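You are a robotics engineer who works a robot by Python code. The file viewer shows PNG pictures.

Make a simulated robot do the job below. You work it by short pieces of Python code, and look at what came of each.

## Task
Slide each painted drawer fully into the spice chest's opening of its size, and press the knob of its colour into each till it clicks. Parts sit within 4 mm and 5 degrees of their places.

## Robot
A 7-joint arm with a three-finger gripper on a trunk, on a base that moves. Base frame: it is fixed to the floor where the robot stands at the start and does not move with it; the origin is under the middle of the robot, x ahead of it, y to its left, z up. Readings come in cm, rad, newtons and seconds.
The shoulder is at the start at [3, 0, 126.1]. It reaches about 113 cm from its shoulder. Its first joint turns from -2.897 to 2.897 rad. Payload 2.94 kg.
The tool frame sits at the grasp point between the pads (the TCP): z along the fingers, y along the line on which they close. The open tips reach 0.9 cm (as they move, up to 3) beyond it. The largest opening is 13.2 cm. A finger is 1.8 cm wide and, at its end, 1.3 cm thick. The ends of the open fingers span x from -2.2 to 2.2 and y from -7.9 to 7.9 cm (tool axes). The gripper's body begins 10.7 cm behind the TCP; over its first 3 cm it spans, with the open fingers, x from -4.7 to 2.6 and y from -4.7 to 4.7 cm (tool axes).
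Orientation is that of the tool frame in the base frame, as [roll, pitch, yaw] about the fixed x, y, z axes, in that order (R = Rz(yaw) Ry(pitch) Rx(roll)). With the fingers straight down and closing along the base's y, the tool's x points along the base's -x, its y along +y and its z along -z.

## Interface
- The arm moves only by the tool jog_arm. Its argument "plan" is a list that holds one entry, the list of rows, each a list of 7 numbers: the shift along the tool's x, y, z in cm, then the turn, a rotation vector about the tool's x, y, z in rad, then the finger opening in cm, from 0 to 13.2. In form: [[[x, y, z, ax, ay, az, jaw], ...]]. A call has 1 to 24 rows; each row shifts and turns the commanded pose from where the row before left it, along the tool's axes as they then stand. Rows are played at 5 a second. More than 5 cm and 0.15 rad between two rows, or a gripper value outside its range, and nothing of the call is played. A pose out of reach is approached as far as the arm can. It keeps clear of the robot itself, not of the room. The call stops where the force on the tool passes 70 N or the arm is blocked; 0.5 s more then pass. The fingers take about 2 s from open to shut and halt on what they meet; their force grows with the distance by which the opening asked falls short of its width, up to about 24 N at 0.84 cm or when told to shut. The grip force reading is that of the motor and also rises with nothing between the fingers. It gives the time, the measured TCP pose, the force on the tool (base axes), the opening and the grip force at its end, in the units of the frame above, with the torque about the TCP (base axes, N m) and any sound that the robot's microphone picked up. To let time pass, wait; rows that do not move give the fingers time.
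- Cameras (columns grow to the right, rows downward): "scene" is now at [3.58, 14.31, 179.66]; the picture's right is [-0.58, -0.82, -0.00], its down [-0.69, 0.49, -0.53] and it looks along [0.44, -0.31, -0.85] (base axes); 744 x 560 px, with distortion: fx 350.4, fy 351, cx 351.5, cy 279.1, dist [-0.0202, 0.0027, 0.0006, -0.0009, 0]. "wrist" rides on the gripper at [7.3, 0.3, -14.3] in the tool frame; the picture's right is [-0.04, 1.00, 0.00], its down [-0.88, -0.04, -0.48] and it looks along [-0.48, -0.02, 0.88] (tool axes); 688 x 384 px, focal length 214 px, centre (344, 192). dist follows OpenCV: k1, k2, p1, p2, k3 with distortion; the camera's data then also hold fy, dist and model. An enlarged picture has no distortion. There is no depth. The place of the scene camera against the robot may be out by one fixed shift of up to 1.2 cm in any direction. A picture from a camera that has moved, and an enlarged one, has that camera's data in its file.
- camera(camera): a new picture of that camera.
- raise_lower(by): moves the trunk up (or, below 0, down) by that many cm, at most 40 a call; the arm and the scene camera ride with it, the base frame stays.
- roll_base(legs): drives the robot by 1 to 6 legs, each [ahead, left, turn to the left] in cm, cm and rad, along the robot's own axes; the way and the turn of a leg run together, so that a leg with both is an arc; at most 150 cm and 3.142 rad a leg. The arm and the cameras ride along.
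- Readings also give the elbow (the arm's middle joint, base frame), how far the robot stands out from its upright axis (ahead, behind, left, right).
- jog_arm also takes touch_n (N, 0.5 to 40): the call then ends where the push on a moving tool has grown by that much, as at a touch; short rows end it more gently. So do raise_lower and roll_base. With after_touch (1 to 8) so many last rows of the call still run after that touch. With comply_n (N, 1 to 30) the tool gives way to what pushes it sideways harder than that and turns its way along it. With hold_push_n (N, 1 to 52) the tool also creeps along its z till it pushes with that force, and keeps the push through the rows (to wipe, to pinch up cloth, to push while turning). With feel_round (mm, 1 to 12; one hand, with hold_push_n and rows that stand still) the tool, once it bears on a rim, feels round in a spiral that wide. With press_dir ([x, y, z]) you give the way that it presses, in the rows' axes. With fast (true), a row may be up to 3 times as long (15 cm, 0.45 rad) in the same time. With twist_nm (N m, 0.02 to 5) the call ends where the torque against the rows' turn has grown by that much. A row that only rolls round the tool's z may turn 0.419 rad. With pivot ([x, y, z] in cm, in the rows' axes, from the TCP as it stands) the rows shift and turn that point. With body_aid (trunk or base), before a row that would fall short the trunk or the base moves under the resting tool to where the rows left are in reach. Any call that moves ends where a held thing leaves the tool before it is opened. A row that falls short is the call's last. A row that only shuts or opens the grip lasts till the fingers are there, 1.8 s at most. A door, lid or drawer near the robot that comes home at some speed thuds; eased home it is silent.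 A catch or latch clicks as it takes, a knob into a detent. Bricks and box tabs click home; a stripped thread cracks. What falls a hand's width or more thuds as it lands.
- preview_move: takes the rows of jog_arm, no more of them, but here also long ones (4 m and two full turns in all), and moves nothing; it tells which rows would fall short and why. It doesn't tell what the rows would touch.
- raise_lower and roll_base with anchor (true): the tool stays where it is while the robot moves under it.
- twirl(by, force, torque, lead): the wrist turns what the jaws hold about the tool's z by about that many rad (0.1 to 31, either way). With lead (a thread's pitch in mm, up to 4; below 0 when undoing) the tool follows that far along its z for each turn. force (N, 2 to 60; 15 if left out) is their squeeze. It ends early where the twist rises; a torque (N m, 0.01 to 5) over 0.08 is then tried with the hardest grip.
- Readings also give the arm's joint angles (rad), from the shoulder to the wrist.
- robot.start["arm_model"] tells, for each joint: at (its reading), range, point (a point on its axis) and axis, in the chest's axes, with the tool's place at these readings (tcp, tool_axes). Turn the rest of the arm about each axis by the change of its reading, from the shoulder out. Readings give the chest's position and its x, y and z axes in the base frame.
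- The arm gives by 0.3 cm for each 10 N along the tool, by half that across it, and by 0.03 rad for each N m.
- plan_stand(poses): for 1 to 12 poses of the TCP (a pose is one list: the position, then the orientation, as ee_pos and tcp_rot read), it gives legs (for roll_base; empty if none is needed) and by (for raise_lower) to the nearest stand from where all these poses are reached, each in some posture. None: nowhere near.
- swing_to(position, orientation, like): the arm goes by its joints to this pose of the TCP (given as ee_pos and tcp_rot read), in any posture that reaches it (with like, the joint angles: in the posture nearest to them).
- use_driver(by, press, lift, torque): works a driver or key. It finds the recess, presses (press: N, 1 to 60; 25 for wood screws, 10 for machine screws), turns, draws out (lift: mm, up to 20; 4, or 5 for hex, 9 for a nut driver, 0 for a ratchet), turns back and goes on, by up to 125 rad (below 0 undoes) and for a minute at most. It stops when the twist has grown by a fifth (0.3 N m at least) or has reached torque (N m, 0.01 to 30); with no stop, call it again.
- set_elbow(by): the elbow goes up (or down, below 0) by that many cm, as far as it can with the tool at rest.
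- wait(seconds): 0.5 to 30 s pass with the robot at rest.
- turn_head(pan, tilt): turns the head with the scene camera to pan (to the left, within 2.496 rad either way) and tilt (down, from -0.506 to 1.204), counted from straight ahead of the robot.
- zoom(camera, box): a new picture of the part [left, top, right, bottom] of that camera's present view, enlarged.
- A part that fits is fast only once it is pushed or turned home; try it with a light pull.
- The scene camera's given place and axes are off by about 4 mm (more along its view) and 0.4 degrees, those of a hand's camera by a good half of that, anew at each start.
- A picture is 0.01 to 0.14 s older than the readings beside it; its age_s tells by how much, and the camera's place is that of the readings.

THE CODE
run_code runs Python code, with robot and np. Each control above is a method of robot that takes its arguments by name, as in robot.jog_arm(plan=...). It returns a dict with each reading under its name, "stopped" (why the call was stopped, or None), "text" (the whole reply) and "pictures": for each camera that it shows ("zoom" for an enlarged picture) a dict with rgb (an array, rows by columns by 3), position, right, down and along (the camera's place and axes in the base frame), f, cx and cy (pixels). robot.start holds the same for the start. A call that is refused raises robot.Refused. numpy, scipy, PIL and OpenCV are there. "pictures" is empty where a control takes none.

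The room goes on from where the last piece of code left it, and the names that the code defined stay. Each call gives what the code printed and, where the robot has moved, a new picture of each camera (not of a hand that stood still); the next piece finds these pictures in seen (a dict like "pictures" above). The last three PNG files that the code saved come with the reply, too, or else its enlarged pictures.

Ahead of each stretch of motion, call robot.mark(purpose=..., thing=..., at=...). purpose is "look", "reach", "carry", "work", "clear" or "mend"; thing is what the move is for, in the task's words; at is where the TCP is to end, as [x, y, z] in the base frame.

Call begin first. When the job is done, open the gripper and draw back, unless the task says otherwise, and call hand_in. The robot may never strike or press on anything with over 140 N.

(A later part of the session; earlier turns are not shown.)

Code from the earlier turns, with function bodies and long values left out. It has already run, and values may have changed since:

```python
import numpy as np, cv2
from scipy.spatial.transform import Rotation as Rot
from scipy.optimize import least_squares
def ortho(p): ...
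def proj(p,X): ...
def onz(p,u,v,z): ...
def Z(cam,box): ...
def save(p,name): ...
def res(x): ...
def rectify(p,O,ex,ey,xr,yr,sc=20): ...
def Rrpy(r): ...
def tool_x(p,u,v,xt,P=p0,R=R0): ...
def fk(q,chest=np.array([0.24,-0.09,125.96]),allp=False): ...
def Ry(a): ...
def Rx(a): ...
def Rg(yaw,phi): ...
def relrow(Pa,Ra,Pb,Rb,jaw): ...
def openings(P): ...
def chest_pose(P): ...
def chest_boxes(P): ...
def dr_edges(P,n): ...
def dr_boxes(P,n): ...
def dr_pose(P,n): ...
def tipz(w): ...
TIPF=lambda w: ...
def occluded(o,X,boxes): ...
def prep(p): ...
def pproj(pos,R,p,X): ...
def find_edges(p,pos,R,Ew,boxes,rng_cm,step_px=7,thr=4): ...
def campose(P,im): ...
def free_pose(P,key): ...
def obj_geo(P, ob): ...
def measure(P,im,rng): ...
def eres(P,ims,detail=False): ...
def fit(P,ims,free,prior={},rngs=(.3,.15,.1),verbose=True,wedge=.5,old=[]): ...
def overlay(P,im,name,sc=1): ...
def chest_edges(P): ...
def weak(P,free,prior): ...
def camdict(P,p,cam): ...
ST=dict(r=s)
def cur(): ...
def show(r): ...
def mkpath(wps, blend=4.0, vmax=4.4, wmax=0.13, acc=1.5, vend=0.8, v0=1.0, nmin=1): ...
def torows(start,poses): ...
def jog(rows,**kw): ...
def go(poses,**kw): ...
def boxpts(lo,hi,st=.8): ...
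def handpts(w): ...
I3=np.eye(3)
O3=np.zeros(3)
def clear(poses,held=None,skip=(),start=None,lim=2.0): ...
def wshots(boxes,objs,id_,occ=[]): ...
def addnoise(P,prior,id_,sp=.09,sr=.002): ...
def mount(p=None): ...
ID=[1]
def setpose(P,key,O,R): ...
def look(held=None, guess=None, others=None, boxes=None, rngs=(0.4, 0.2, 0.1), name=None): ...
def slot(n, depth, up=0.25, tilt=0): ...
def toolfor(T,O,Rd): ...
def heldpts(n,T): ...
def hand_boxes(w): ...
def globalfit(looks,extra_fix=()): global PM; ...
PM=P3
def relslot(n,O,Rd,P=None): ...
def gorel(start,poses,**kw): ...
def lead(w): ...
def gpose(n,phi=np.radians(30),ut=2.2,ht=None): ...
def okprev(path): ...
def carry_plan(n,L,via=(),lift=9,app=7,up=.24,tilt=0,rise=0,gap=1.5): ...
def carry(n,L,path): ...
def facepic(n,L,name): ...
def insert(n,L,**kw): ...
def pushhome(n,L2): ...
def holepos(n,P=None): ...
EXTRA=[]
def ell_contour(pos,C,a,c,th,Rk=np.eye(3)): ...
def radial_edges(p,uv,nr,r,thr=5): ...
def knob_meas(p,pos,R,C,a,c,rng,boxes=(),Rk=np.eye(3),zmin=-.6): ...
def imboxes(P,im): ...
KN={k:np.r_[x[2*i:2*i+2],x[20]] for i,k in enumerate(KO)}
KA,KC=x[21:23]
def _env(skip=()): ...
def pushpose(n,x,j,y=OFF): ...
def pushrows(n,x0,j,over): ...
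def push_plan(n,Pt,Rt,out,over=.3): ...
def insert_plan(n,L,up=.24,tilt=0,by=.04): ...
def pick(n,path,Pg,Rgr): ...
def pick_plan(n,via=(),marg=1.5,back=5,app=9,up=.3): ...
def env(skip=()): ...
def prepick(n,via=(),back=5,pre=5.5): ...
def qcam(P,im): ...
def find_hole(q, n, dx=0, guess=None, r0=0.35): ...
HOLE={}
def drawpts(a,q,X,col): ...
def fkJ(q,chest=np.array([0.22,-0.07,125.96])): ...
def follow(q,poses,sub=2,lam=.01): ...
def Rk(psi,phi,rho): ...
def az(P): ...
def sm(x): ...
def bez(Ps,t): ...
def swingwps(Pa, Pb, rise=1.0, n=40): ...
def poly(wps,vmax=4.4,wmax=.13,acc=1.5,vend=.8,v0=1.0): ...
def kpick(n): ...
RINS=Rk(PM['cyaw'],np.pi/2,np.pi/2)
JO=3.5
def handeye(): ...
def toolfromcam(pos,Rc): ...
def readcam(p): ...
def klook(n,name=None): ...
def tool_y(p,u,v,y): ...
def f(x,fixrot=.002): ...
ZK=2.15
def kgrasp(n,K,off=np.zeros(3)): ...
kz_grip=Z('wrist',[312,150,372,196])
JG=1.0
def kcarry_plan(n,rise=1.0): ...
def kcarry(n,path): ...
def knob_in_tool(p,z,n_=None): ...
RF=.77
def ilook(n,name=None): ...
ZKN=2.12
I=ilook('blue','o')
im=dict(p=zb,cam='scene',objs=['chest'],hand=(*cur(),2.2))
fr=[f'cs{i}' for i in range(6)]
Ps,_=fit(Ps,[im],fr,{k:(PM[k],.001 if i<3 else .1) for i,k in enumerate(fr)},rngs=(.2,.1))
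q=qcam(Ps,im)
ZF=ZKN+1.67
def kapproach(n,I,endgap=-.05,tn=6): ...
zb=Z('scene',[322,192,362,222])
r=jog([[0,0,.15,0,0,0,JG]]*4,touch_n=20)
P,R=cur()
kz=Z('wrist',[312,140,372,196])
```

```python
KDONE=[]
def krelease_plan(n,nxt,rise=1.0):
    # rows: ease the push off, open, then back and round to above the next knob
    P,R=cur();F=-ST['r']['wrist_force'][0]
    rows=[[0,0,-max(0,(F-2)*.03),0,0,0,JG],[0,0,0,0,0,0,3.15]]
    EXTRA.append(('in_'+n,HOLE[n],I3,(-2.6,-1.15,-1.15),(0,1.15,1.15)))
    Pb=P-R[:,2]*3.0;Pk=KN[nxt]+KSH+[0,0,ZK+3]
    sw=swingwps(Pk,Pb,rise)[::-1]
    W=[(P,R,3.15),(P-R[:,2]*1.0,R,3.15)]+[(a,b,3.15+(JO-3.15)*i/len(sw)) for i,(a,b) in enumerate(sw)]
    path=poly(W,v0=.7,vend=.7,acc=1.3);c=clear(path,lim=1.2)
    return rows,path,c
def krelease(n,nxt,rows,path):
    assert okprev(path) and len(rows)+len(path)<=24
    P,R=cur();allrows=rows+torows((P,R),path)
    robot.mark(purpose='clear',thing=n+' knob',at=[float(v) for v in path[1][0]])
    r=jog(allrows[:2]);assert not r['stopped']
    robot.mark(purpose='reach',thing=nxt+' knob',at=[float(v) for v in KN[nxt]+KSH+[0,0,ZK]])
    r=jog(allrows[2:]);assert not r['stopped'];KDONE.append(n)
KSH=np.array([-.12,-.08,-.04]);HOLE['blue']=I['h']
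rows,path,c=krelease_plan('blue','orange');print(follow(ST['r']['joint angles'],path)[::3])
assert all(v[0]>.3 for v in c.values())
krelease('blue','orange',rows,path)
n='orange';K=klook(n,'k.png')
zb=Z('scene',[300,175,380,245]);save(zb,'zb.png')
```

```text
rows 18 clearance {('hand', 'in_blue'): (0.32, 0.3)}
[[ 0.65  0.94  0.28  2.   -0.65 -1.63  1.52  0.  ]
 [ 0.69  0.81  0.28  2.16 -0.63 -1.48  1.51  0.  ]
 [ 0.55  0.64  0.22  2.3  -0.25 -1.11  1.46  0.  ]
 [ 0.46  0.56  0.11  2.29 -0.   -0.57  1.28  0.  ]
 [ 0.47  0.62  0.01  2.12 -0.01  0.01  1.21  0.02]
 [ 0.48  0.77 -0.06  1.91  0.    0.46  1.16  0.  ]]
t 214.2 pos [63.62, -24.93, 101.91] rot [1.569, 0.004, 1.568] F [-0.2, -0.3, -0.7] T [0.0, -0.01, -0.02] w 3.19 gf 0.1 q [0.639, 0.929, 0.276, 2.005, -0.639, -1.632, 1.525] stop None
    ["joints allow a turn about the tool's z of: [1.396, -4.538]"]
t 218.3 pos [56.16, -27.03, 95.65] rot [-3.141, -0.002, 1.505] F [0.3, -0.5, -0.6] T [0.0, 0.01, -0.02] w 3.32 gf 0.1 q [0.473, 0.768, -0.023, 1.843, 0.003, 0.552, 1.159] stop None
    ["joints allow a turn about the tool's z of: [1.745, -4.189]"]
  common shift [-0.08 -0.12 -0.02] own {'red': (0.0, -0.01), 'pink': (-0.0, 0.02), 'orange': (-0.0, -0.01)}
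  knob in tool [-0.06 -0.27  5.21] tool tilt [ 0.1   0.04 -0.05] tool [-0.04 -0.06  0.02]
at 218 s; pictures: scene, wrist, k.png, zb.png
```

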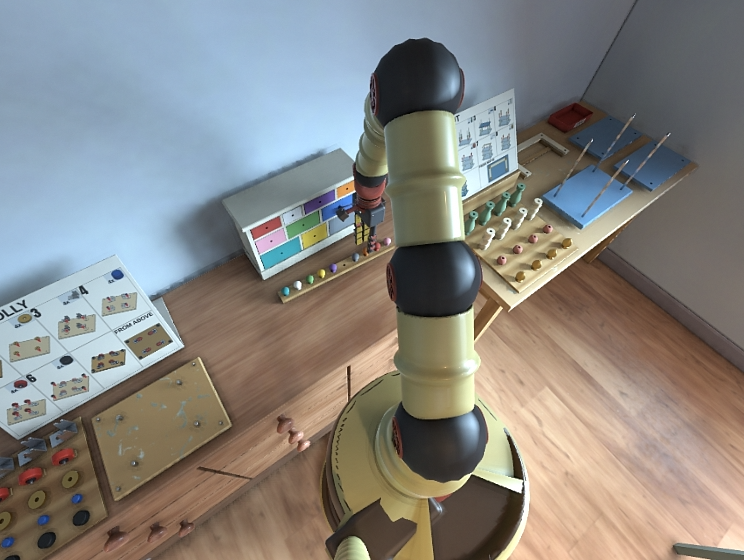

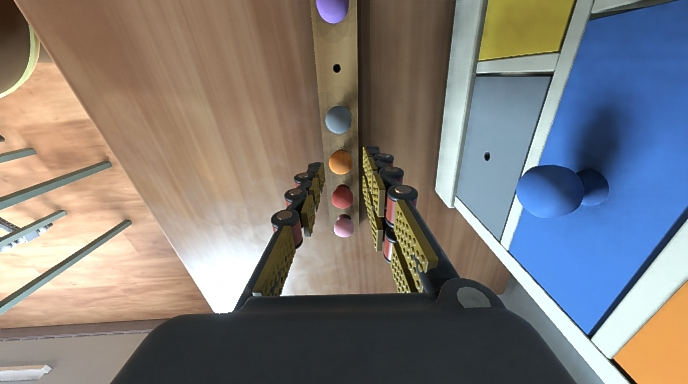

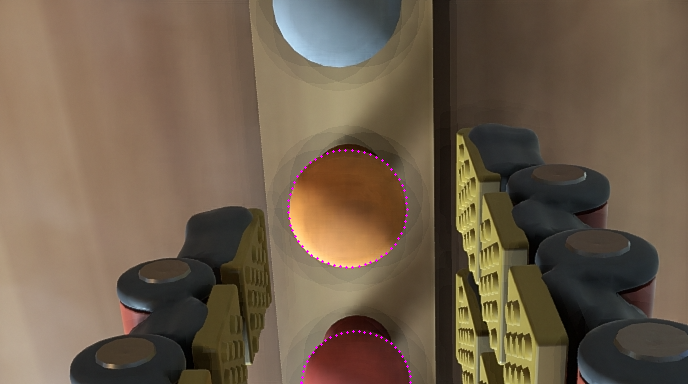

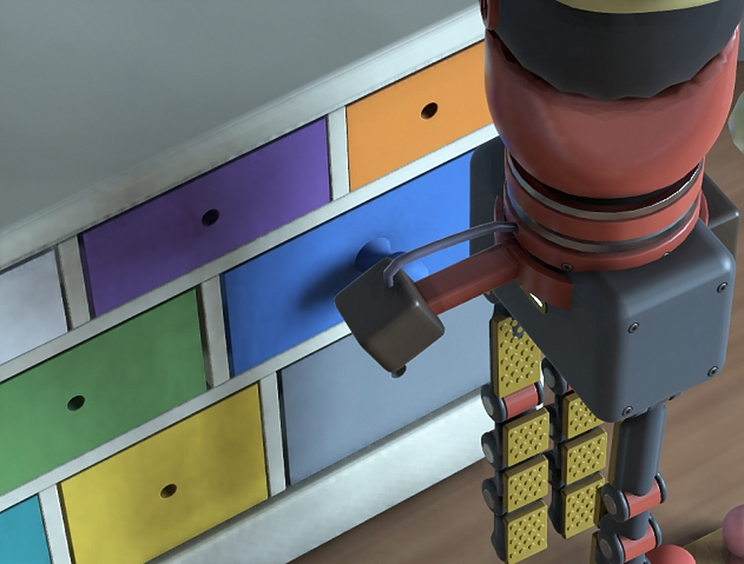

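```python
def kpickup(n,K,zk):
    global ZK,ZKN,ZF,GRIP0
    ZK=zk;path,Pg=kgrasp(n,K,off=np.array([-.04,.02,0]));c=clear(path,lim=.8);assert all(v[0]>.15 for v in c.values())
    r=gorel((K['Pt'],K['Rt']),path);assert not r['stopped']
    K2=klook(n);d=K2['Rt'].T@(K2['Kc']-K2['Pt'])-[-.05,.05,zk];assert np.abs(d[:2]).max()<.3
    dx=d[0]-d[2]*0
    r=jog([[float(dx),float(d[1]),0,0,0,0,2.9],[0,0,0,0,0,0,JG]]);assert not r['stopped'] and abs(r['grip_width']-2.21)<.15
    K3=klook(n);ZKN=float(np.clip((K3['Rt'].T@(K3['Kc']-K3['Pt']))[2]*.5+(zk+d[2])*.5,zk-.15,zk+.15));ZF=ZKN+1.67
    GRIP0=knob_in_tool(Z('wrist',[300,135,384,199]),ZKN);print('  z',round(ZKN,2),GRIP0)
kpickup(n,K,2.25)
path,c=kcarry_plan(n);assert all(v[0]>.5 for v in c.values())
kcarry(n,path)
I=ilook(n,'o')
```

```text
rows 4 clearance {('hand', 'k_orange'): (0.43, 2.0), ('hand', 'k_red'): (0.73, 2.0)}
t 219.5 pos [55.85, -27.02, 92.75] rot [3.14, -0.002, 1.505] F [0.4, 1.1, 0.7] T [-0.02, -0.04, 0.03] w 3.32 gf 0.0 q [0.475, 0.805, 0.002, 1.833, 0.003, 0.499, 1.157] stop None
    ["joints allow a turn about the tool's z of: [1.745, -4.189]"]
  common shift [-0.11 -0.05 -0.04] own {'red': (0.0, 0.0), 'pink': (-0.0, 0.02), 'orange': (-0.0, -0.02)}
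  knob in tool [-0.05  0.02  2.27] tool tilt [ 0.12 -0.05 -0.01] tool [-0.06  0.   -0.03]
t 220.8 pos [55.83, -27.12, 92.7] rot [-3.139, -0.004, 1.505] F [-0.5, -0.8, 0.3] T [0.03, 0.01, 0.05] w 2.18 gf 23.7 q [0.476, 0.808, 0.0, 1.827, 0.005, 0.504, 1.154] stop None
    ["joints allow a turn about the tool's z of: [1.745, -4.189]"]
  common shift [-0.1  -0.12  0.01] own {'red': (0.0, 0.0), 'pink': (-0.0, 0.02), 'orange': (-0.0, -0.02)}
  knob in tool [-0.06  0.05  2.23] tool tilt [ 0.21  0.15 -0.02] tool [-0.04  0.05  0.02]
  z 2.25 (array([-0.07,  0.05]), array([-0.02,  0.06]), 35, np.float64(0.014395869378520824))
rows 16 clearance {}
t 224.8 pos [59.53, -27.46, 107.73] rot [1.573, 0.005, 1.577] F [0.3, 0.6, 0.0] T [0.04, 0.0, -0.01] w 2.18 gf 23.0 q [0.754, 0.724, 0.374, 2.058, -0.761, -1.583, 1.553] stop None
    ["joints allow a turn about the tool's z of: [1.396, -4.538]"]
   off aim [-0.25  0.19  0.14] [-0.29  0.13  0.37]
  cam by picture - reading [-0.    0.07 -0.13] [0.   0.04 0.02] hole [0.   0.13 0.02] r 0.349 0.004
  hole in tool [-0.28  0.08  7.58] head [-0.08  0.05] foot [-0.03  0.07] 37 tool tilt [-0.28  0.18  0.46]
at 225 s; pictures: scene, wrist, oa.png, ob.png
```

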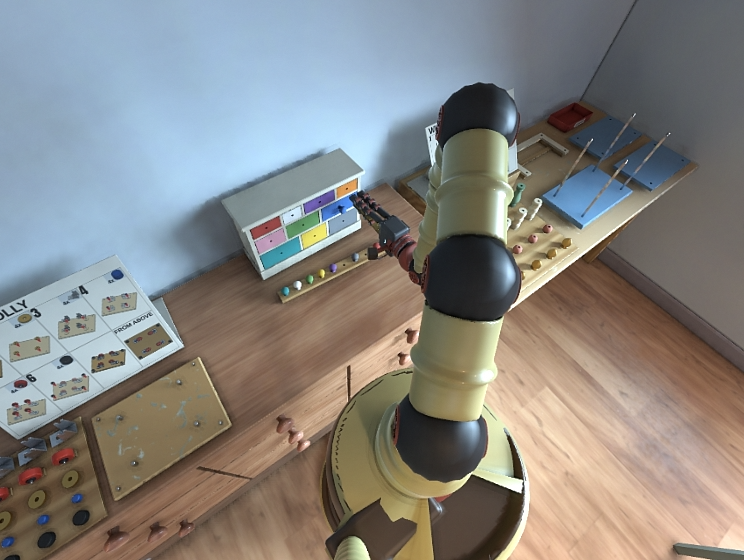

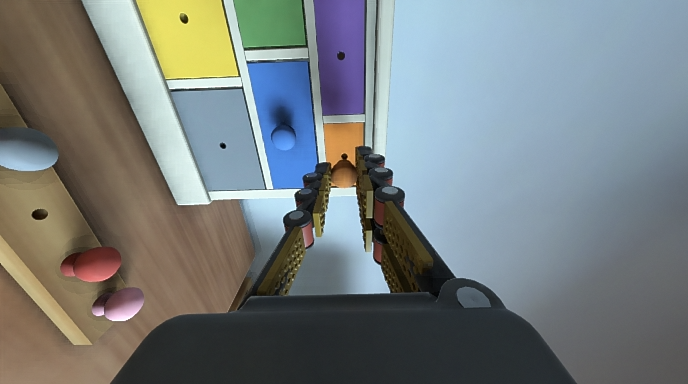

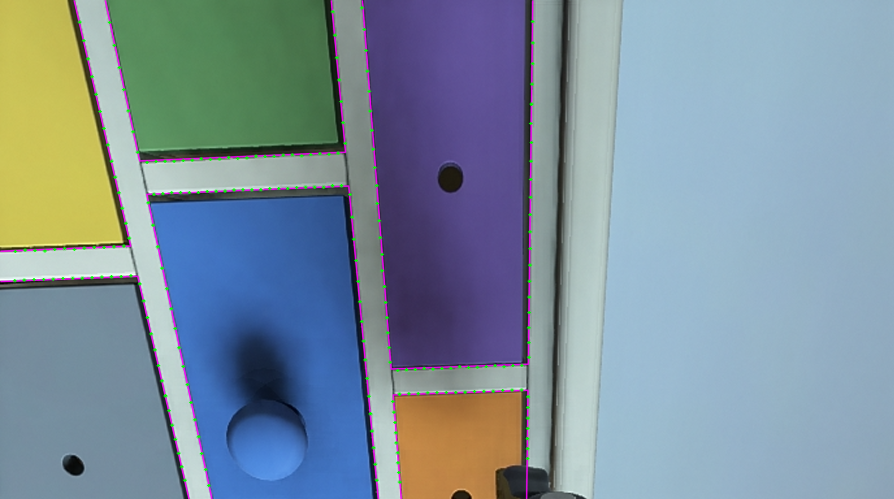

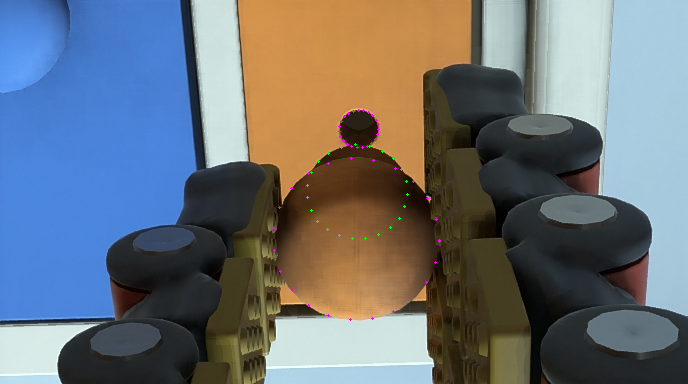

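```python
def footgap(I):
    P,R=cur();return float((I['h']-P)@R[:,2]-ZF)
def kpress(n,I):
    r=kapproach(n,I);g=footgap(I);HOLE[n]=I['h']
    snapped='snap' in r['text'] or 'click' in r['text'].split('heard')[-1][:30]
    assert g<.45,'peg not in'
    if not snapped:
        robot.mark(purpose='work',thing=n+' knob',at=[float(v) for v in I['h']-RINS[:,2]*ZF])
        k=4 if not r['stopped'] else 5
        r=jog([[0,0,.15,0,0,0,JG]]*k,touch_n=20);print('  foot gap',round(footgap(I),2))
    assert 'heard: snap' in r['text'],'no snap'
    return r
def krelease_plan(n,nxt,rise=1.0,jo=3.0):
    P,R=cur();F=-ST['r']['wrist_force'][0]
    rows=[[0,0,-max(0,(F-1)*.042),0,0,0,JG],[0,0,0,0,0,0,jo]]
    if not any(e[0]=='in_'+n for e in EXTRA): EXTRA.append(('in_'+n,HOLE[n],I3,(-2.6,-1.15,-1.15),(0,1.15,1.15)))
    Pb=P-R[:,2]*3.0;Pk=KN[nxt]+KSH+[0,0,2.2+3]
    sw=swingwps(Pk,Pb,rise)[::-1]
    W=[(P,R,jo),(P-R[:,2]*1.0,R,jo)]+[(a,b,jo if i<12 else JO) for i,(a,b) in enumerate(sw)]
    path=poly(W,v0=.7,vend=.7,acc=1.3);c=clear(path,lim=1.2)
    assert all(v[0]>.5 or v[1]<1.5 for v in c.values())
    return rows,path,c
r=kpress(n,I)
rows,path,c=krelease_plan(n,'red');print(follow(ST['r']['joint angles'],path)[::3])
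```

```text
t 227.4 pos [63.18, -27.74, 107.65] rot [1.569, -0.003, 1.572] F [-2.6, 1.7, 1.8] T [0.01, 0.04, 0.09] w 2.18 gf 23.8 q [0.695, 0.749, 0.353, 1.998, -0.695, -1.543, 1.599] stop None
    ["joints allow a turn about the tool's z of: [1.396, -4.712]", 'heard: snap']
  foot gap by reading -0.02 hole in tool [ 0.11 -0.03  3.9 ]
rows 18 clearance {('hand', 'ctop'): (1.05, 0.0), ('hand', 'in_orange'): (0.32, 0.0)}
[[ 0.71  0.76  0.35  1.99 -0.71 -1.54  1.6   0.  ]
 [ 0.75  0.63  0.35  2.15 -0.68 -1.37  1.59  0.  ]
 [ 0.6   0.49  0.3   2.26 -0.29 -1.    1.49  0.  ]
 [ 0.51  0.46  0.2   2.21 -0.   -0.5   1.25  0.  ]
 [ 0.53  0.58  0.1   2.04  0.01  0.05  1.13  0.  ]
 [ 0.54  0.74  0.03  1.81  0.    0.49  1.1   0.  ]]
at 227 s; pictures: scene, wrist
```

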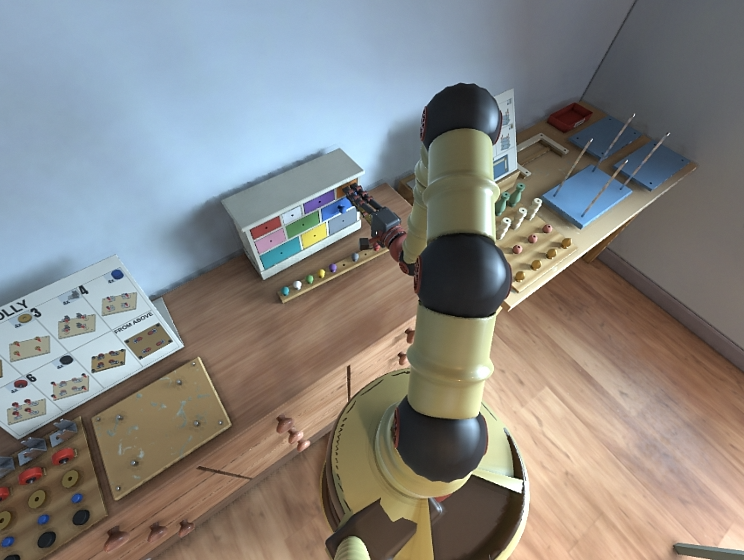

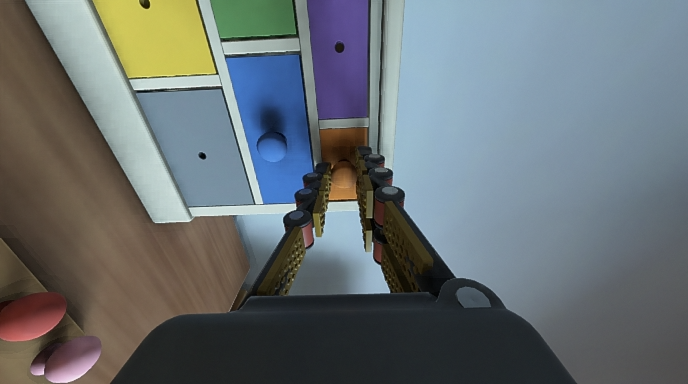

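```python
krelease(n,'red',rows,path)
n='red';K=klook(n)
kpickup(n,K,2.25)
HOLE.setdefault('red',holepos('red'));HOLE.setdefault('purple',holepos('purple'))
path,c=kcarry_plan(n);assert all(v[0]>.5 for v in c.values());print(follow(ST['r']['joint angles'],path)[::3])
kcarry(n,path)
I=ilook(n,'o')
```

```text
t 228.5 pos [63.22, -27.76, 107.68] rot [1.571, -0.003, 1.563] F [1.8, 0.2, 0.3] T [-0.02, -0.02, 0.01] w 2.95 gf 0.0 q [0.691, 0.745, 0.354, 2.002, -0.682, -1.545, 1.599] stop None
    ["joints allow a turn about the tool's z of: [1.396, -4.712]"]
t 232.9 pos [55.74, -31.03, 95.67] rot [3.138, 0.0, 1.499] F [0.8, -0.1, 0.6] T [-0.05, 0.01, 0.04] w 3.48 gf 0.1 q [0.534, 0.752, 0.052, 1.752, 0.003, 0.578, 1.105] stop None
    ["joints allow a turn about the tool's z of: [1.92, -4.014]"]
  common shift [-0.09 -0.13 -0.02] own {'grey': (-0.0, 0.01), 'red': (0.0, -0.0), 'pink': (0.0, -0.01)}
  knob in tool [-0.06 -0.18  5.18] tool tilt [-0.04 -0.17 -0.37] tool [-0.   -0.03 -0.02]
rows 4 clearance {('hand', 'k_red'): (0.43, 2.0), ('hand', 'k_pink'): (0.72, 2.0)}
t 234.2 pos [55.35, -30.99, 92.66] rot [3.141, 0.0, 1.509] F [-0.1, 0.2, 0.8] T [-0.04, 0.03, -0.02] w 3.48 gf 0.0 q [0.536, 0.789, 0.075, 1.74, 0.003, 0.531, 1.093] stop None
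    ["joints allow a turn about the tool's z of: [1.92, -4.014]"]
  common shift [-0.2  -0.12 -0.04] own {'grey': (-0.0, -0.0), 'red': (0.0, -0.0), 'pink': (0.0, 0.0)}
  knob in tool [-0.04  0.11  2.21] tool tilt [-0.02 -0.04  0.15] tool [ 0.01 -0.06 -0.01]
t 235.6 pos [55.5, -31.04, 92.74] rot [-3.138, -0.004, 1.509] F [-0.3, -0.1, 0.2] T [-0.01, -0.05, -0.01] w 2.2 gf 23.9 q [0.536, 0.791, 0.075, 1.737, 0.005, 0.538, 1.093] stop None
    ["joints allow a turn about the tool's z of: [1.92, -4.014]"]
  common shift [-0.07 -0.15 -0.02] own {'grey': (0.0, 0.0), 'red': (-0.02, -0.01), 'pink': (0.02, 0.01)}
  knob in tool [-0.13  0.05  2.23] tool tilt [0.22 0.14 0.2 ] tool [ 0.03  0.03 -0.05]
  z 2.22 (array([-0.13,  0.05]), array([-0.08,  0.05]), 35, np.float64(0.010021756900000718))
rows 16 clearance {}
[[ 0.54  0.8   0.07  1.72  0.    0.56  1.09  0.  ]
 [ 0.52  0.63  0.11  1.91  0.    0.27  1.13  0.  ]
 [ 0.42  0.42  0.25  2.17 -0.   -0.27  1.28  0.  ]
 [ 0.28  0.34  0.38  2.32 -0.04 -0.82  1.46  0.  ]
 [ 0.2   0.39  0.53  2.31 -0.14 -1.32  1.56  0.  ]
 [ 0.09  0.53  0.66  2.17 -0.09 -1.74  1.56  0.  ]]
t 242.9 pos [59.75, -1.57, 107.24] rot [1.571, 0.009, 1.568] F [0.0, -1.0, -0.7] T [-0.01, -0.01, 0.0] w 2.2 gf 24.1 q [0.054, 0.527, 0.716, 2.103, -0.054, -1.778, 1.55] stop None
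    ["joints allow a turn about the tool's z of: [1.396, -4.538]"]
   off aim [-0.04  0.06 -0.33] [-0.52  0.01 -0.15]
  cam by picture - reading [-0.02  0.12 -0.1 ] [0.04 0.03 0.02] hole [-0.   -0.08  0.02] r 0.353 0.003
  hole in tool [-0.23  0.51  7.41] head [-0.12  0.05] foot [-0.08  0.05] 36 tool tilt [-0.52  0.02 -0.12]
at 243 s; pictures: scene, wrist, oa.png, ob.png
```

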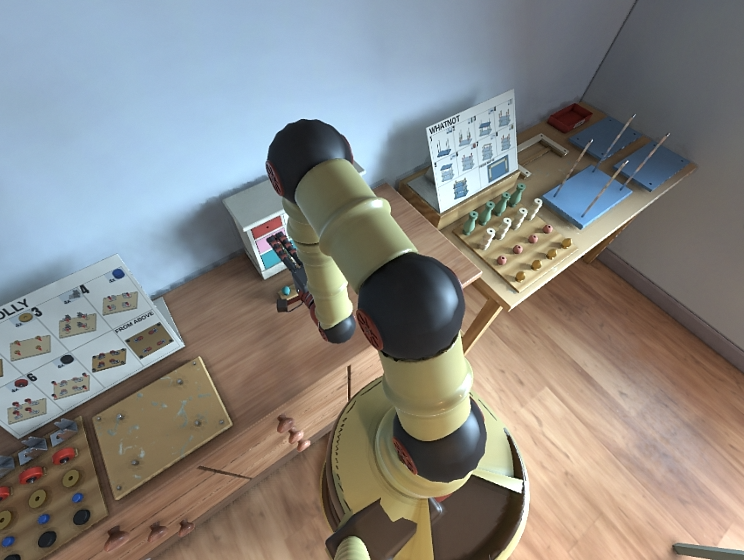

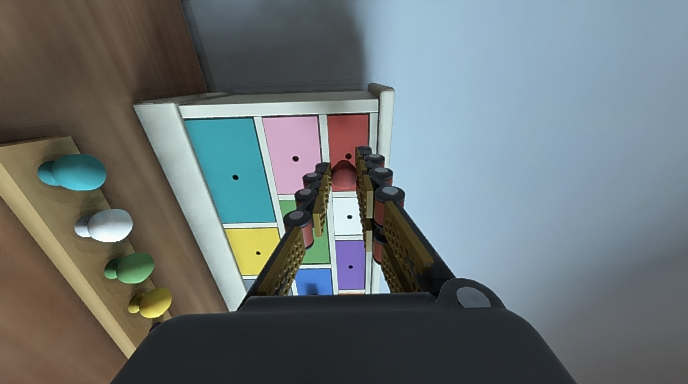

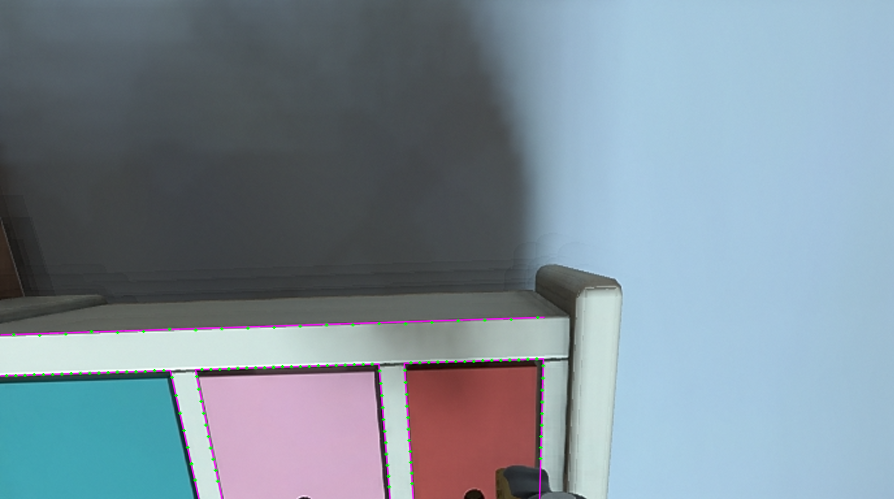

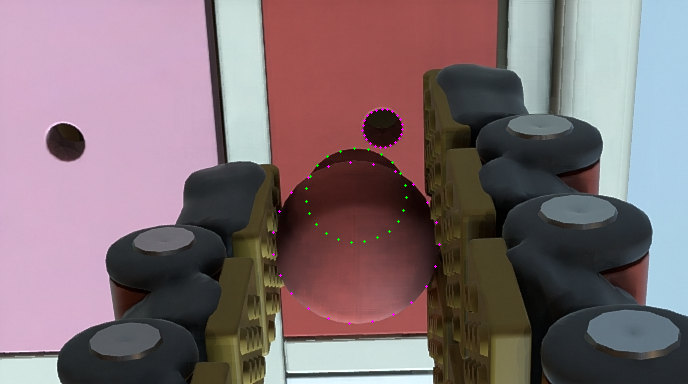

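```python
def kpress(n,I):
    robot.mark(purpose='work',thing=n+' knob',at=[float(v) for v in I['h']-RINS[:,2]*ZF])
    r=kapproach(n,I,endgap=-.25,tn=9);g=footgap(I);HOLE[n]=I['h']
    assert g<.45,'peg not in'
    if 'heard: snap' not in r['text']:
        r=jog([[0,0,.15,0,0,0,JG]]*(3 if not r['stopped'] else 4),touch_n=20);print('  foot gap',round(footgap(I),2))
    assert 'heard: snap' in r['text'],'no snap'
    return r
r=kpress(n,I)
rows,path,c=krelease_plan(n,'white');print(follow(ST['r']['joint angles'],path)[::3])
```

```text
t 246.2 pos [63.2, -1.76, 107.71] rot [1.572, -0.003, 1.569] F [-3.7, -0.4, -1.2] T [0.0, -0.01, 0.03] w 2.2 gf 24.6 q [0.052, 0.532, 0.674, 2.053, -0.051, -1.689, 1.567] stop stopped in row 11: the force on the tool changed by as much as was asked; the commanded pose now lies on the row's line, as far along as the tool got
    ["joints allow a turn about the tool's z of: [1.396, -4.538]", 'heard: snap', "stopped in row 11: the force on the tool changed by as much as was asked; the commanded pose now lies on the row's line, as far along as the tool got"]
  foot gap by reading 0.0 hole in tool [ 0.06 -0.07  3.89]
rows 17 clearance {('hand', 'ctop'): (1.01, 0.0), ('hand', 'in_red'): (0.28, 0.3)}
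[[ 0.05  0.54  0.68  2.05 -0.05 -1.69  1.57  0.  ]
 [ 0.06  0.42  0.64  2.22 -0.06 -1.53  1.58  0.  ]
 [ 0.05  0.31  0.46  2.33 -0.02 -0.96  1.59  0.  ]
 [ 0.05  0.33  0.32  2.25 -0.   -0.39  1.59  0.  ]
 [ 0.06  0.49  0.19  2.07  0.01  0.13  1.57  0.  ]
 [ 0.06  0.62  0.14  1.91  0.    0.45  1.57  0.  ]]
at 246 s; pictures: scene, wrist
```

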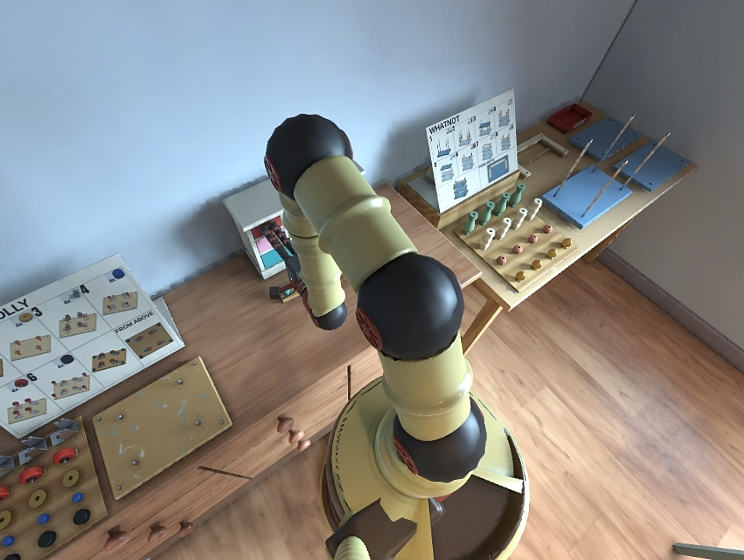

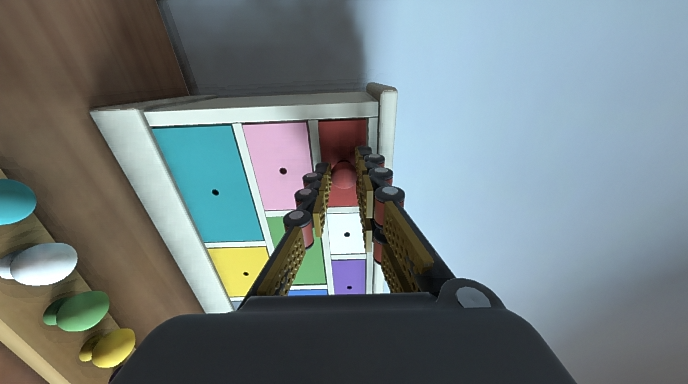

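```python
def krelease(n,nxt,rows,path):
    assert okprev(path) and len(path)<=24
    P,R=cur();rr=torows((P,R),path)
    if -ST['r']['wrist_force'][0]<5: rows=rows[1:]
    robot.mark(purpose='clear',thing=n+' knob',at=[float(v) for v in path[1][0]])
    r=jog(rows);assert not r['stopped']
    robot.mark(purpose='reach',thing=nxt+' knob',at=[float(v) for v in KN[nxt]+KSH+[0,0,2.2]])
    r=go(path);assert not r['stopped'];KDONE.append(n)
krelease(n,'white',rows,path)
n='white';K=klook(n)
kpickup(n,K,2.25)
path,c=kcarry_plan(n);assert all(v[0]>.5 for v in c.values())
kcarry(n,path)
I=ilook(n,'o')
```

```text
t 247.0 pos [63.41, -1.72, 107.79] rot [1.573, 0.0, 1.569] F [-0.1, -0.2, 0.4] T [-0.05, 0.03, 0.04] w 2.99 gf 0.1 q [0.054, 0.529, 0.674, 2.054, -0.052, -1.686, 1.566] stop None
    ['mean force: [-0.5, 0.1, -0.18]', "joints allow a turn about the tool's z of: [1.396, -4.538]"]
t 250.8 pos [57.45, -3.03, 95.45] rot [3.14, -0.001, 1.508] F [-0.4, -0.1, -1.0] T [-0.02, 0.01, -0.01] w 3.49 gf 0.1 q [0.058, 0.597, 0.185, 1.887, 0.002, 0.466, 1.574] stop None
    ["joints allow a turn about the tool's z of: [1.396, -4.538]"]
   off aim [ 0.08  0.09 -0.19] [ 0.05 -0.09  0.12]
  common shift [-0.08 -0.07 -0.06] own {'yellow': (0.0, 0.02), 'white': (-0.01, -0.02), 'green': (-0.0, -0.02), 'purple': (0.01, 0.02)}
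  knob in tool [-0.09 -0.01  4.98] tool tilt [ 0.02 -0.11  0.14] tool [-0.04 -0.01 -0.05]
rows 4 clearance {('hand', 'k_white'): (0.43, 3.0), ('hand', 'k_green'): (0.75, 3.0)}
t 251.9 pos [57.11, -3.14, 92.98] rot [3.14, -0.001, 1.508] F [0.1, -1.0, 0.0] T [0.0, 0.03, 0.02] w 3.49 gf 0.0 q [0.059, 0.635, 0.208, 1.871, 0.002, 0.421, 1.573] stop None
    ["joints allow a turn about the tool's z of: [1.396, -4.538]"]
  common shift [-0.19 -0.05 -0.01] own {'yellow': (-0.0, 0.02), 'white': (-0.0, -0.02), 'green': (0.0, -0.0)}
  knob in tool [-0.02  0.12  2.4 ] tool tilt [ 0.05 -0.11  0.07] tool [ 0.07  0.06 -0.11]
t 253.5 pos [57.16, -3.17, 92.95] rot [3.138, -0.007, 1.508] F [-0.2, -0.2, 0.4] T [0.01, -0.05, 0.0] w 2.25 gf 24.2 q [0.063, 0.635, 0.208, 1.869, 0.016, 0.419, 1.559] stop None
    ["joints allow a turn about the tool's z of: [1.396, -4.538]"]
  common shift [-0.19 -0.11  0.04] own {'yellow': (0.0, 0.01), 'white': (-0.01, -0.01), 'green': (0.01, -0.01)}
  knob in tool [-0.02  0.05  2.39] tool tilt [ 0.33 -0.25  0.14] tool [ 0.07  0.03 -0.04]
  z 2.39 (array([-0.03,  0.04]), array([-0.13,  0.03]), 36, np.float64(0.013729309442686733))
rows 15 clearance {}
t 258.6 pos [59.95, -9.56, 107.4] rot [1.577, 0.006, 1.566] F [-0.9, 0.3, 0.3] T [0.02, -0.02, 0.0] w 2.25 gf 23.8 q [0.309, 0.506, 0.724, 2.063, -0.309, -1.714, 1.517] stop None
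    ["joints allow a turn about the tool's z of: [1.396, -4.538]"]
   off aim [ 0.16  0.04 -0.2 ] [-0.34  0.36 -0.26]
  cam by picture - reading [-0.04  0.16 -0.07] [-0.02  0.03  0.06] hole [0.   0.04 0.02] r 0.35 0.004
  hole in tool [-0.14  0.36  7.23] head [-0.02  0.04] foot [0.03 0.04] 34 tool tilt [-0.36  0.32 -0.16]
at 259 s; pictures: scene, wrist, oa.png, ob.png
```

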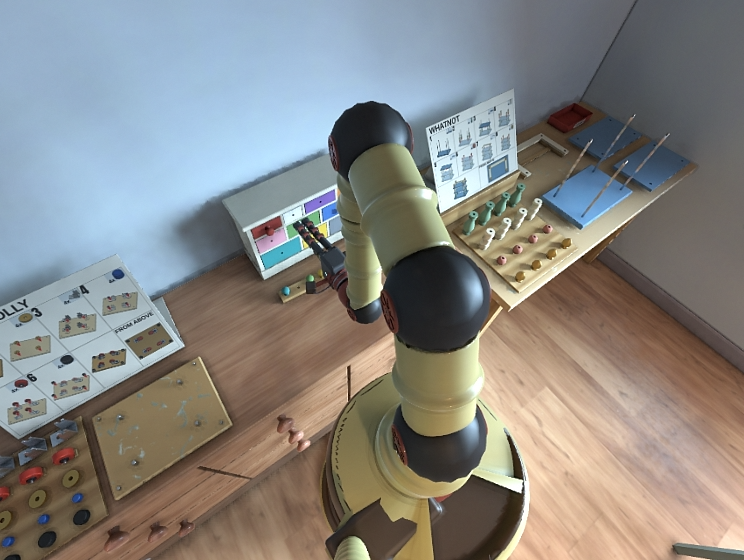

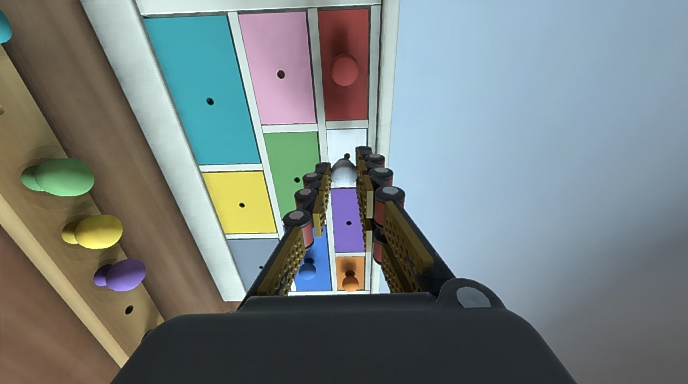

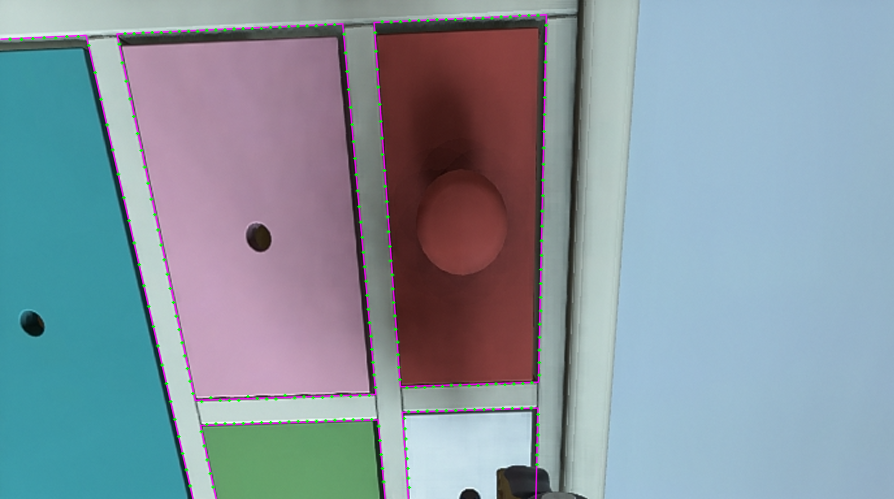

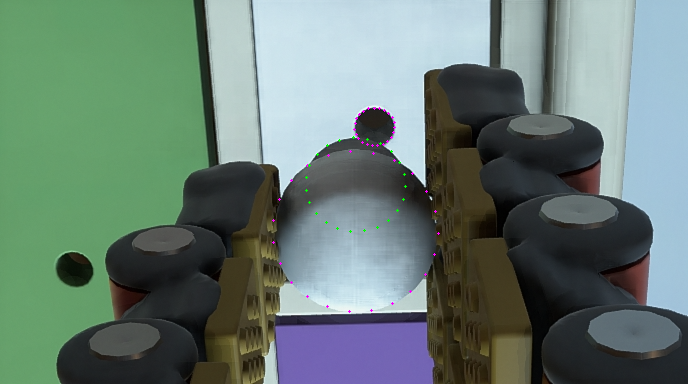

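```python
PRE=7.6
r=kpress(n,I)
rows,path,c=krelease_plan(n,'green')
krelease(n,'green',rows,path)
n='green';K=klook(n)
kpickup(n,K,2.1)
HOLE[n]=HOLE[n]+[0,0,0]
path,c=kcarry_plan(n);assert all(v[0]>.5 for v in c.values())
kcarry(n,path)
I=ilook(n,'o')
```

```text
t 261.2 pos [63.16, -9.74, 107.74] rot [1.572, 0.0, 1.568] F [-5.1, -1.4, 0.1] T [0.02, -0.06, 0.0] w 2.25 gf 23.7 q [0.283, 0.52, 0.691, 2.012, -0.279, -1.651, 1.548] stop None
    ["joints allow a turn about the tool's z of: [1.396, -4.538]", 'heard: snap']
  foot gap by reading -0.14 hole in tool [ 0.15 -0.1   3.93]
rows 17 clearance {('hand', 'ctop'): (1.06, 0.0), ('hand', 'in_white'): (0.25, 0.3)}
t 262.1 pos [63.25, -9.65, 107.76] rot [1.565, -0.002, 1.566] F [0.2, 0.6, 0.2] T [-0.04, -0.04, -0.02] w 2.99 gf 0.0 q [0.281, 0.522, 0.695, 2.011, -0.278, -1.66, 1.55] stop None
    ["joints allow a turn about the tool's z of: [1.396, -4.538]"]
t 265.8 pos [56.96, -7.05, 95.54] rot [3.141, 0.004, 1.508] F [0.1, 0.3, 0.6] T [0.0, 0.0, -0.03] w 3.48 gf 0.0 q [0.131, 0.579, 0.218, 1.864, -0.005, 0.476, 1.506] stop None
    ["joints allow a turn about the tool's z of: [1.396, -4.538]"]
   off aim [-0.15  0.05 -0.1 ] [-0.23 -0.02  0.12]
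  common shift [-0.09 -0.09 -0.05] own {'yellow': (-0.01, -0.01), 'green': (-0.0, -0.01), 'purple': (0.0, 0.01), 'teal': (0.01, -0.0)}
  knob in tool [-0.    0.08  5.18] tool tilt [-0.2   0.04  0.17] tool [ 0.1  -0.04  0.06]
rows 4 clearance {('hand', 'k_green'): (0.42, 0.7), ('hand', 'k_yellow'): (0.75, 0.7)}
t 267.1 pos [57.1, -7.13, 92.47] rot [-3.141, -0.005, 1.51] F [0.2, 0.6, 0.7] T [-0.03, -0.02, 0.01] w 3.48 gf 0.0 q [0.133, 0.628, 0.243, 1.841, 0.01, 0.428, 1.491] stop None
    ["joints allow a turn about the tool's z of: [1.396, -4.538]"]
  common shift [-0.06 -0.24 -0.02] own {'yellow': (-0.0, -0.0), 'green': (-0.01, -0.01), 'purple': (0.01, 0.01), 'teal': (-0.0, 0.0)}
  knob in tool [-0.1   0.09  2.07] tool tilt [0.25 0.02 0.23] tool [-0.02 -0.05  0.06]
t 268.4 pos [57.12, -6.94, 92.49] rot [-3.137, -0.002, 1.51] F [-0.7, -0.1, 0.5] T [0.01, 0.03, 0.01] w 2.2 gf 23.4 q [0.133, 0.63, 0.241, 1.838, 0.007, 0.433, 1.494] stop None
    ["joints allow a turn about the tool's z of: [1.396, -4.538]"]
  common shift [-0.1  -0.09 -0.03] own {'yellow': (-0.0, 0.0), 'green': (0.0, -0.01), 'purple': (-0.0, 0.01), 'teal': (0.0, -0.0)}
  knob in tool [-0.11  0.05  2.09] tool tilt [0.09 0.28 0.17] tool [-0.01 -0.07  0.05]
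  z 2.08 (array([-0.12,  0.04]), array([-0.07,  0.06]), 36, np.float64(0.01054400484484649))
rows 15 clearance {}
t 272.3 pos [59.25, -12.46, 102.0] rot [1.565, -0.004, 1.567] F [-0.2, 0.2, -1.6] T [0.01, 0.0, 0.03] w 2.2 gf 24.1 q [0.4, 0.599, 0.843, 1.89, -0.405, -1.756, 1.499] stop None
    ["joints allow a turn about the tool's z of: [1.396, -4.538]"]
   off aim [-0.24 -0.19  0.08] [ 0.23 -0.33 -0.21]
  cam by picture - reading [ 0.08  0.12 -0.07] [0.06 0.03 0.05] hole [0.   0.1  0.02] r 0.352 0.003
  hole in tool [ 0.11 -0.01  7.79] head [-0.11  0.05] foot [-0.06  0.07] 33 tool tilt [ 0.24 -0.3  -0.14]
at 272 s; pictures: scene, wrist, oa.png, ob.png
```

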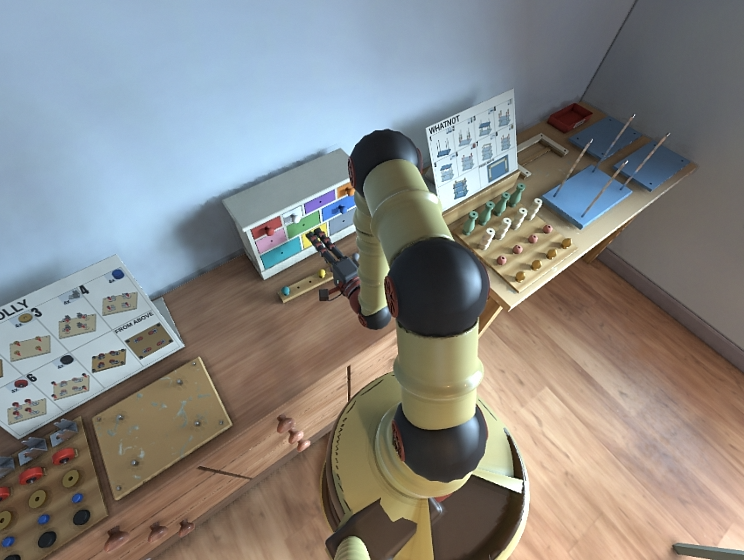

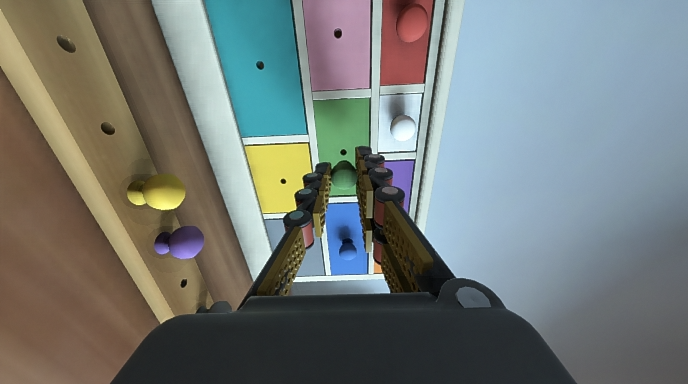

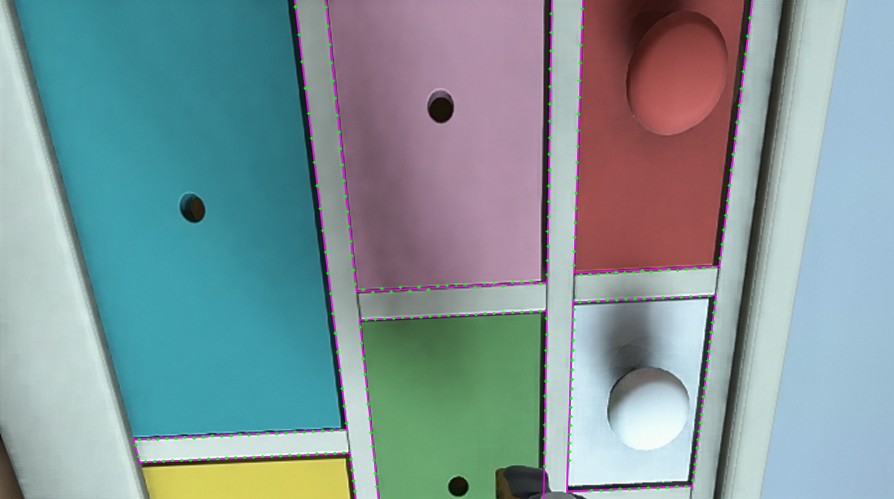

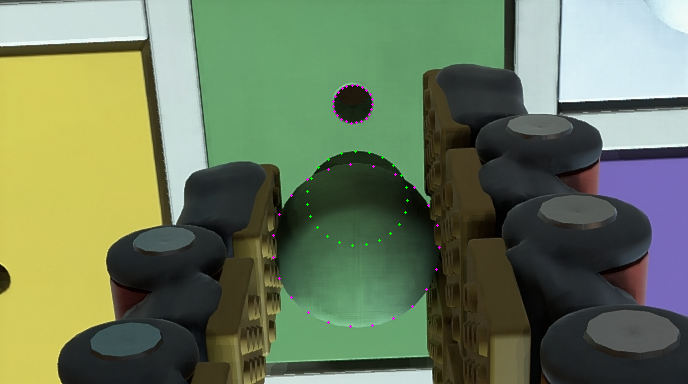

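```python
def nextknob(n,nxt,zk,rise=1.0,rrise=1.0):
    rows,path,c=krelease_plan(n,nxt,rise=rrise)
    krelease(n,nxt,rows,path)
    K=klook(nxt);kpickup(nxt,K,zk)
    path,c=kcarry_plan(nxt,rise);assert all(v[0]>.5 for v in c.values())
    kcarry(nxt,path)
    return ilook(nxt,'o')
r=kpress(n,I)
I=nextknob(n,'purple',2.22);n='purple'
```

```text
t 275.2 pos [63.27, -12.34, 102.0] rot [1.572, 0.002, 1.567] F [-7.0, -0.5, 0.6] T [-0.02, 0.0, 0.07] w 2.2 gf 24.3 q [0.351, 0.618, 0.799, 1.833, -0.349, -1.674, 1.531] stop None
    ["joints allow a turn about the tool's z of: [1.396, -4.538]", 'heard: snap']
  foot gap by reading 0.07 hole in tool [ 0.11 -0.05  3.82]
rows 17 clearance {('hand', 'in_green'): (0.3, 0.3)}
t 276.3 pos [63.62, -12.3, 102.11] rot [1.572, 0.002, 1.567] F [-0.9, 0.1, 0.0] T [0.02, 0.02, 0.0] w 2.98 gf 0.1 q [0.353, 0.614, 0.798, 1.834, -0.351, -1.674, 1.532] stop None
    ["joints allow a turn about the tool's z of: [1.396, -4.538]"]
t 280.1 pos [56.47, -15.15, 95.63] rot [3.141, 0.001, 1.507] F [0.3, 0.6, 0.9] T [0.0, -0.04, -0.01] w 3.47 gf 0.1 q [0.276, 0.569, 0.265, 1.805, 0.0, 0.497, 1.36] stop None
    ["joints allow a turn about the tool's z of: [1.571, -4.363]"]
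   off aim [-0.11 -0.07 -0.01] [-0.06 -0.03  0.06]
  common shift [-0.2  -0.18 -0.01] own {'grey': (-0.0, 0.02), 'purple': (0.0, -0.02)}
  knob in tool [-0.03  0.08  5.14] tool tilt [-0.05  0.    0.03] tool [-0.04 -0.01 -0.02]
rows 4 clearance {('hand', 'k_purple'): (0.32, 0.7)}
t 281.1 pos [56.41, -15.16, 92.62] rot [3.141, 0.001, 1.507] F [-0.2, 0.2, -0.4] T [0.0, 0.0, 0.02] w 3.47 gf 0.0 q [0.278, 0.614, 0.288, 1.782, 0.0, 0.452, 1.358] stop None
    ["joints allow a turn about the tool's z of: [1.571, -4.363]"]
  common shift [-0.08 -0.15 -0.02] own {'grey': (-0.0, 0.02), 'purple': (0.0, -0.02)}
  knob in tool [0.01 0.11 2.13] tool tilt [-0.1   0.01  0.09] tool [ 0.11 -0.02 -0.03]
t 282.5 pos [56.54, -15.03, 92.59] rot [-3.137, 0.0, 1.507] F [-0.8, -0.1, 0.3] T [-0.02, 0.0, 0.02] w 2.21 gf 24.1 q [0.276, 0.618, 0.286, 1.778, 0.0, 0.457, 1.36] stop None
    ["joints allow a turn about the tool's z of: [1.571, -4.363]"]
  common shift [-0.15 -0.07 -0.03] own {'grey': (0.0, 0.02), 'purple': (-0.0, -0.02)}
  knob in tool [-0.04  0.05  2.1 ] tool tilt [-0.02  0.19  0.09] tool [-0.03 -0.01 -0.03]
  z 2.12 (array([-0.06,  0.05]), array([-0.01,  0.06]), 37, np.float64(0.00794130640904747))
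rows 15 clearance {}
t 286.3 pos [59.4, -18.32, 107.61] rot [1.564, 0.001, 1.571] F [0.3, -0.5, 0.3] T [-0.01, -0.05, -0.01] w 2.21 gf 23.8 q [0.559, 0.45, 0.813, 1.929, -0.56, -1.623, 1.543] stop None
    ["joints allow a turn about the tool's z of: [1.396, -4.712]"]
   off aim [-0.09  0.02  0.04] [-0.06 -0.39  0.02]
  cam by picture - reading [-0.07  0.15 -0.14] [0.03 0.03 0.02] hole [-0.   -0.07  0.01] r 0.352 0.002
  hole in tool [-0.22  0.11  7.75] head [-0.06  0.05] foot [-0.01  0.06] 35 tool tilt [-0.03 -0.37  0.04]
at 286 s; pictures: scene, wrist, oa.png, ob.png
```

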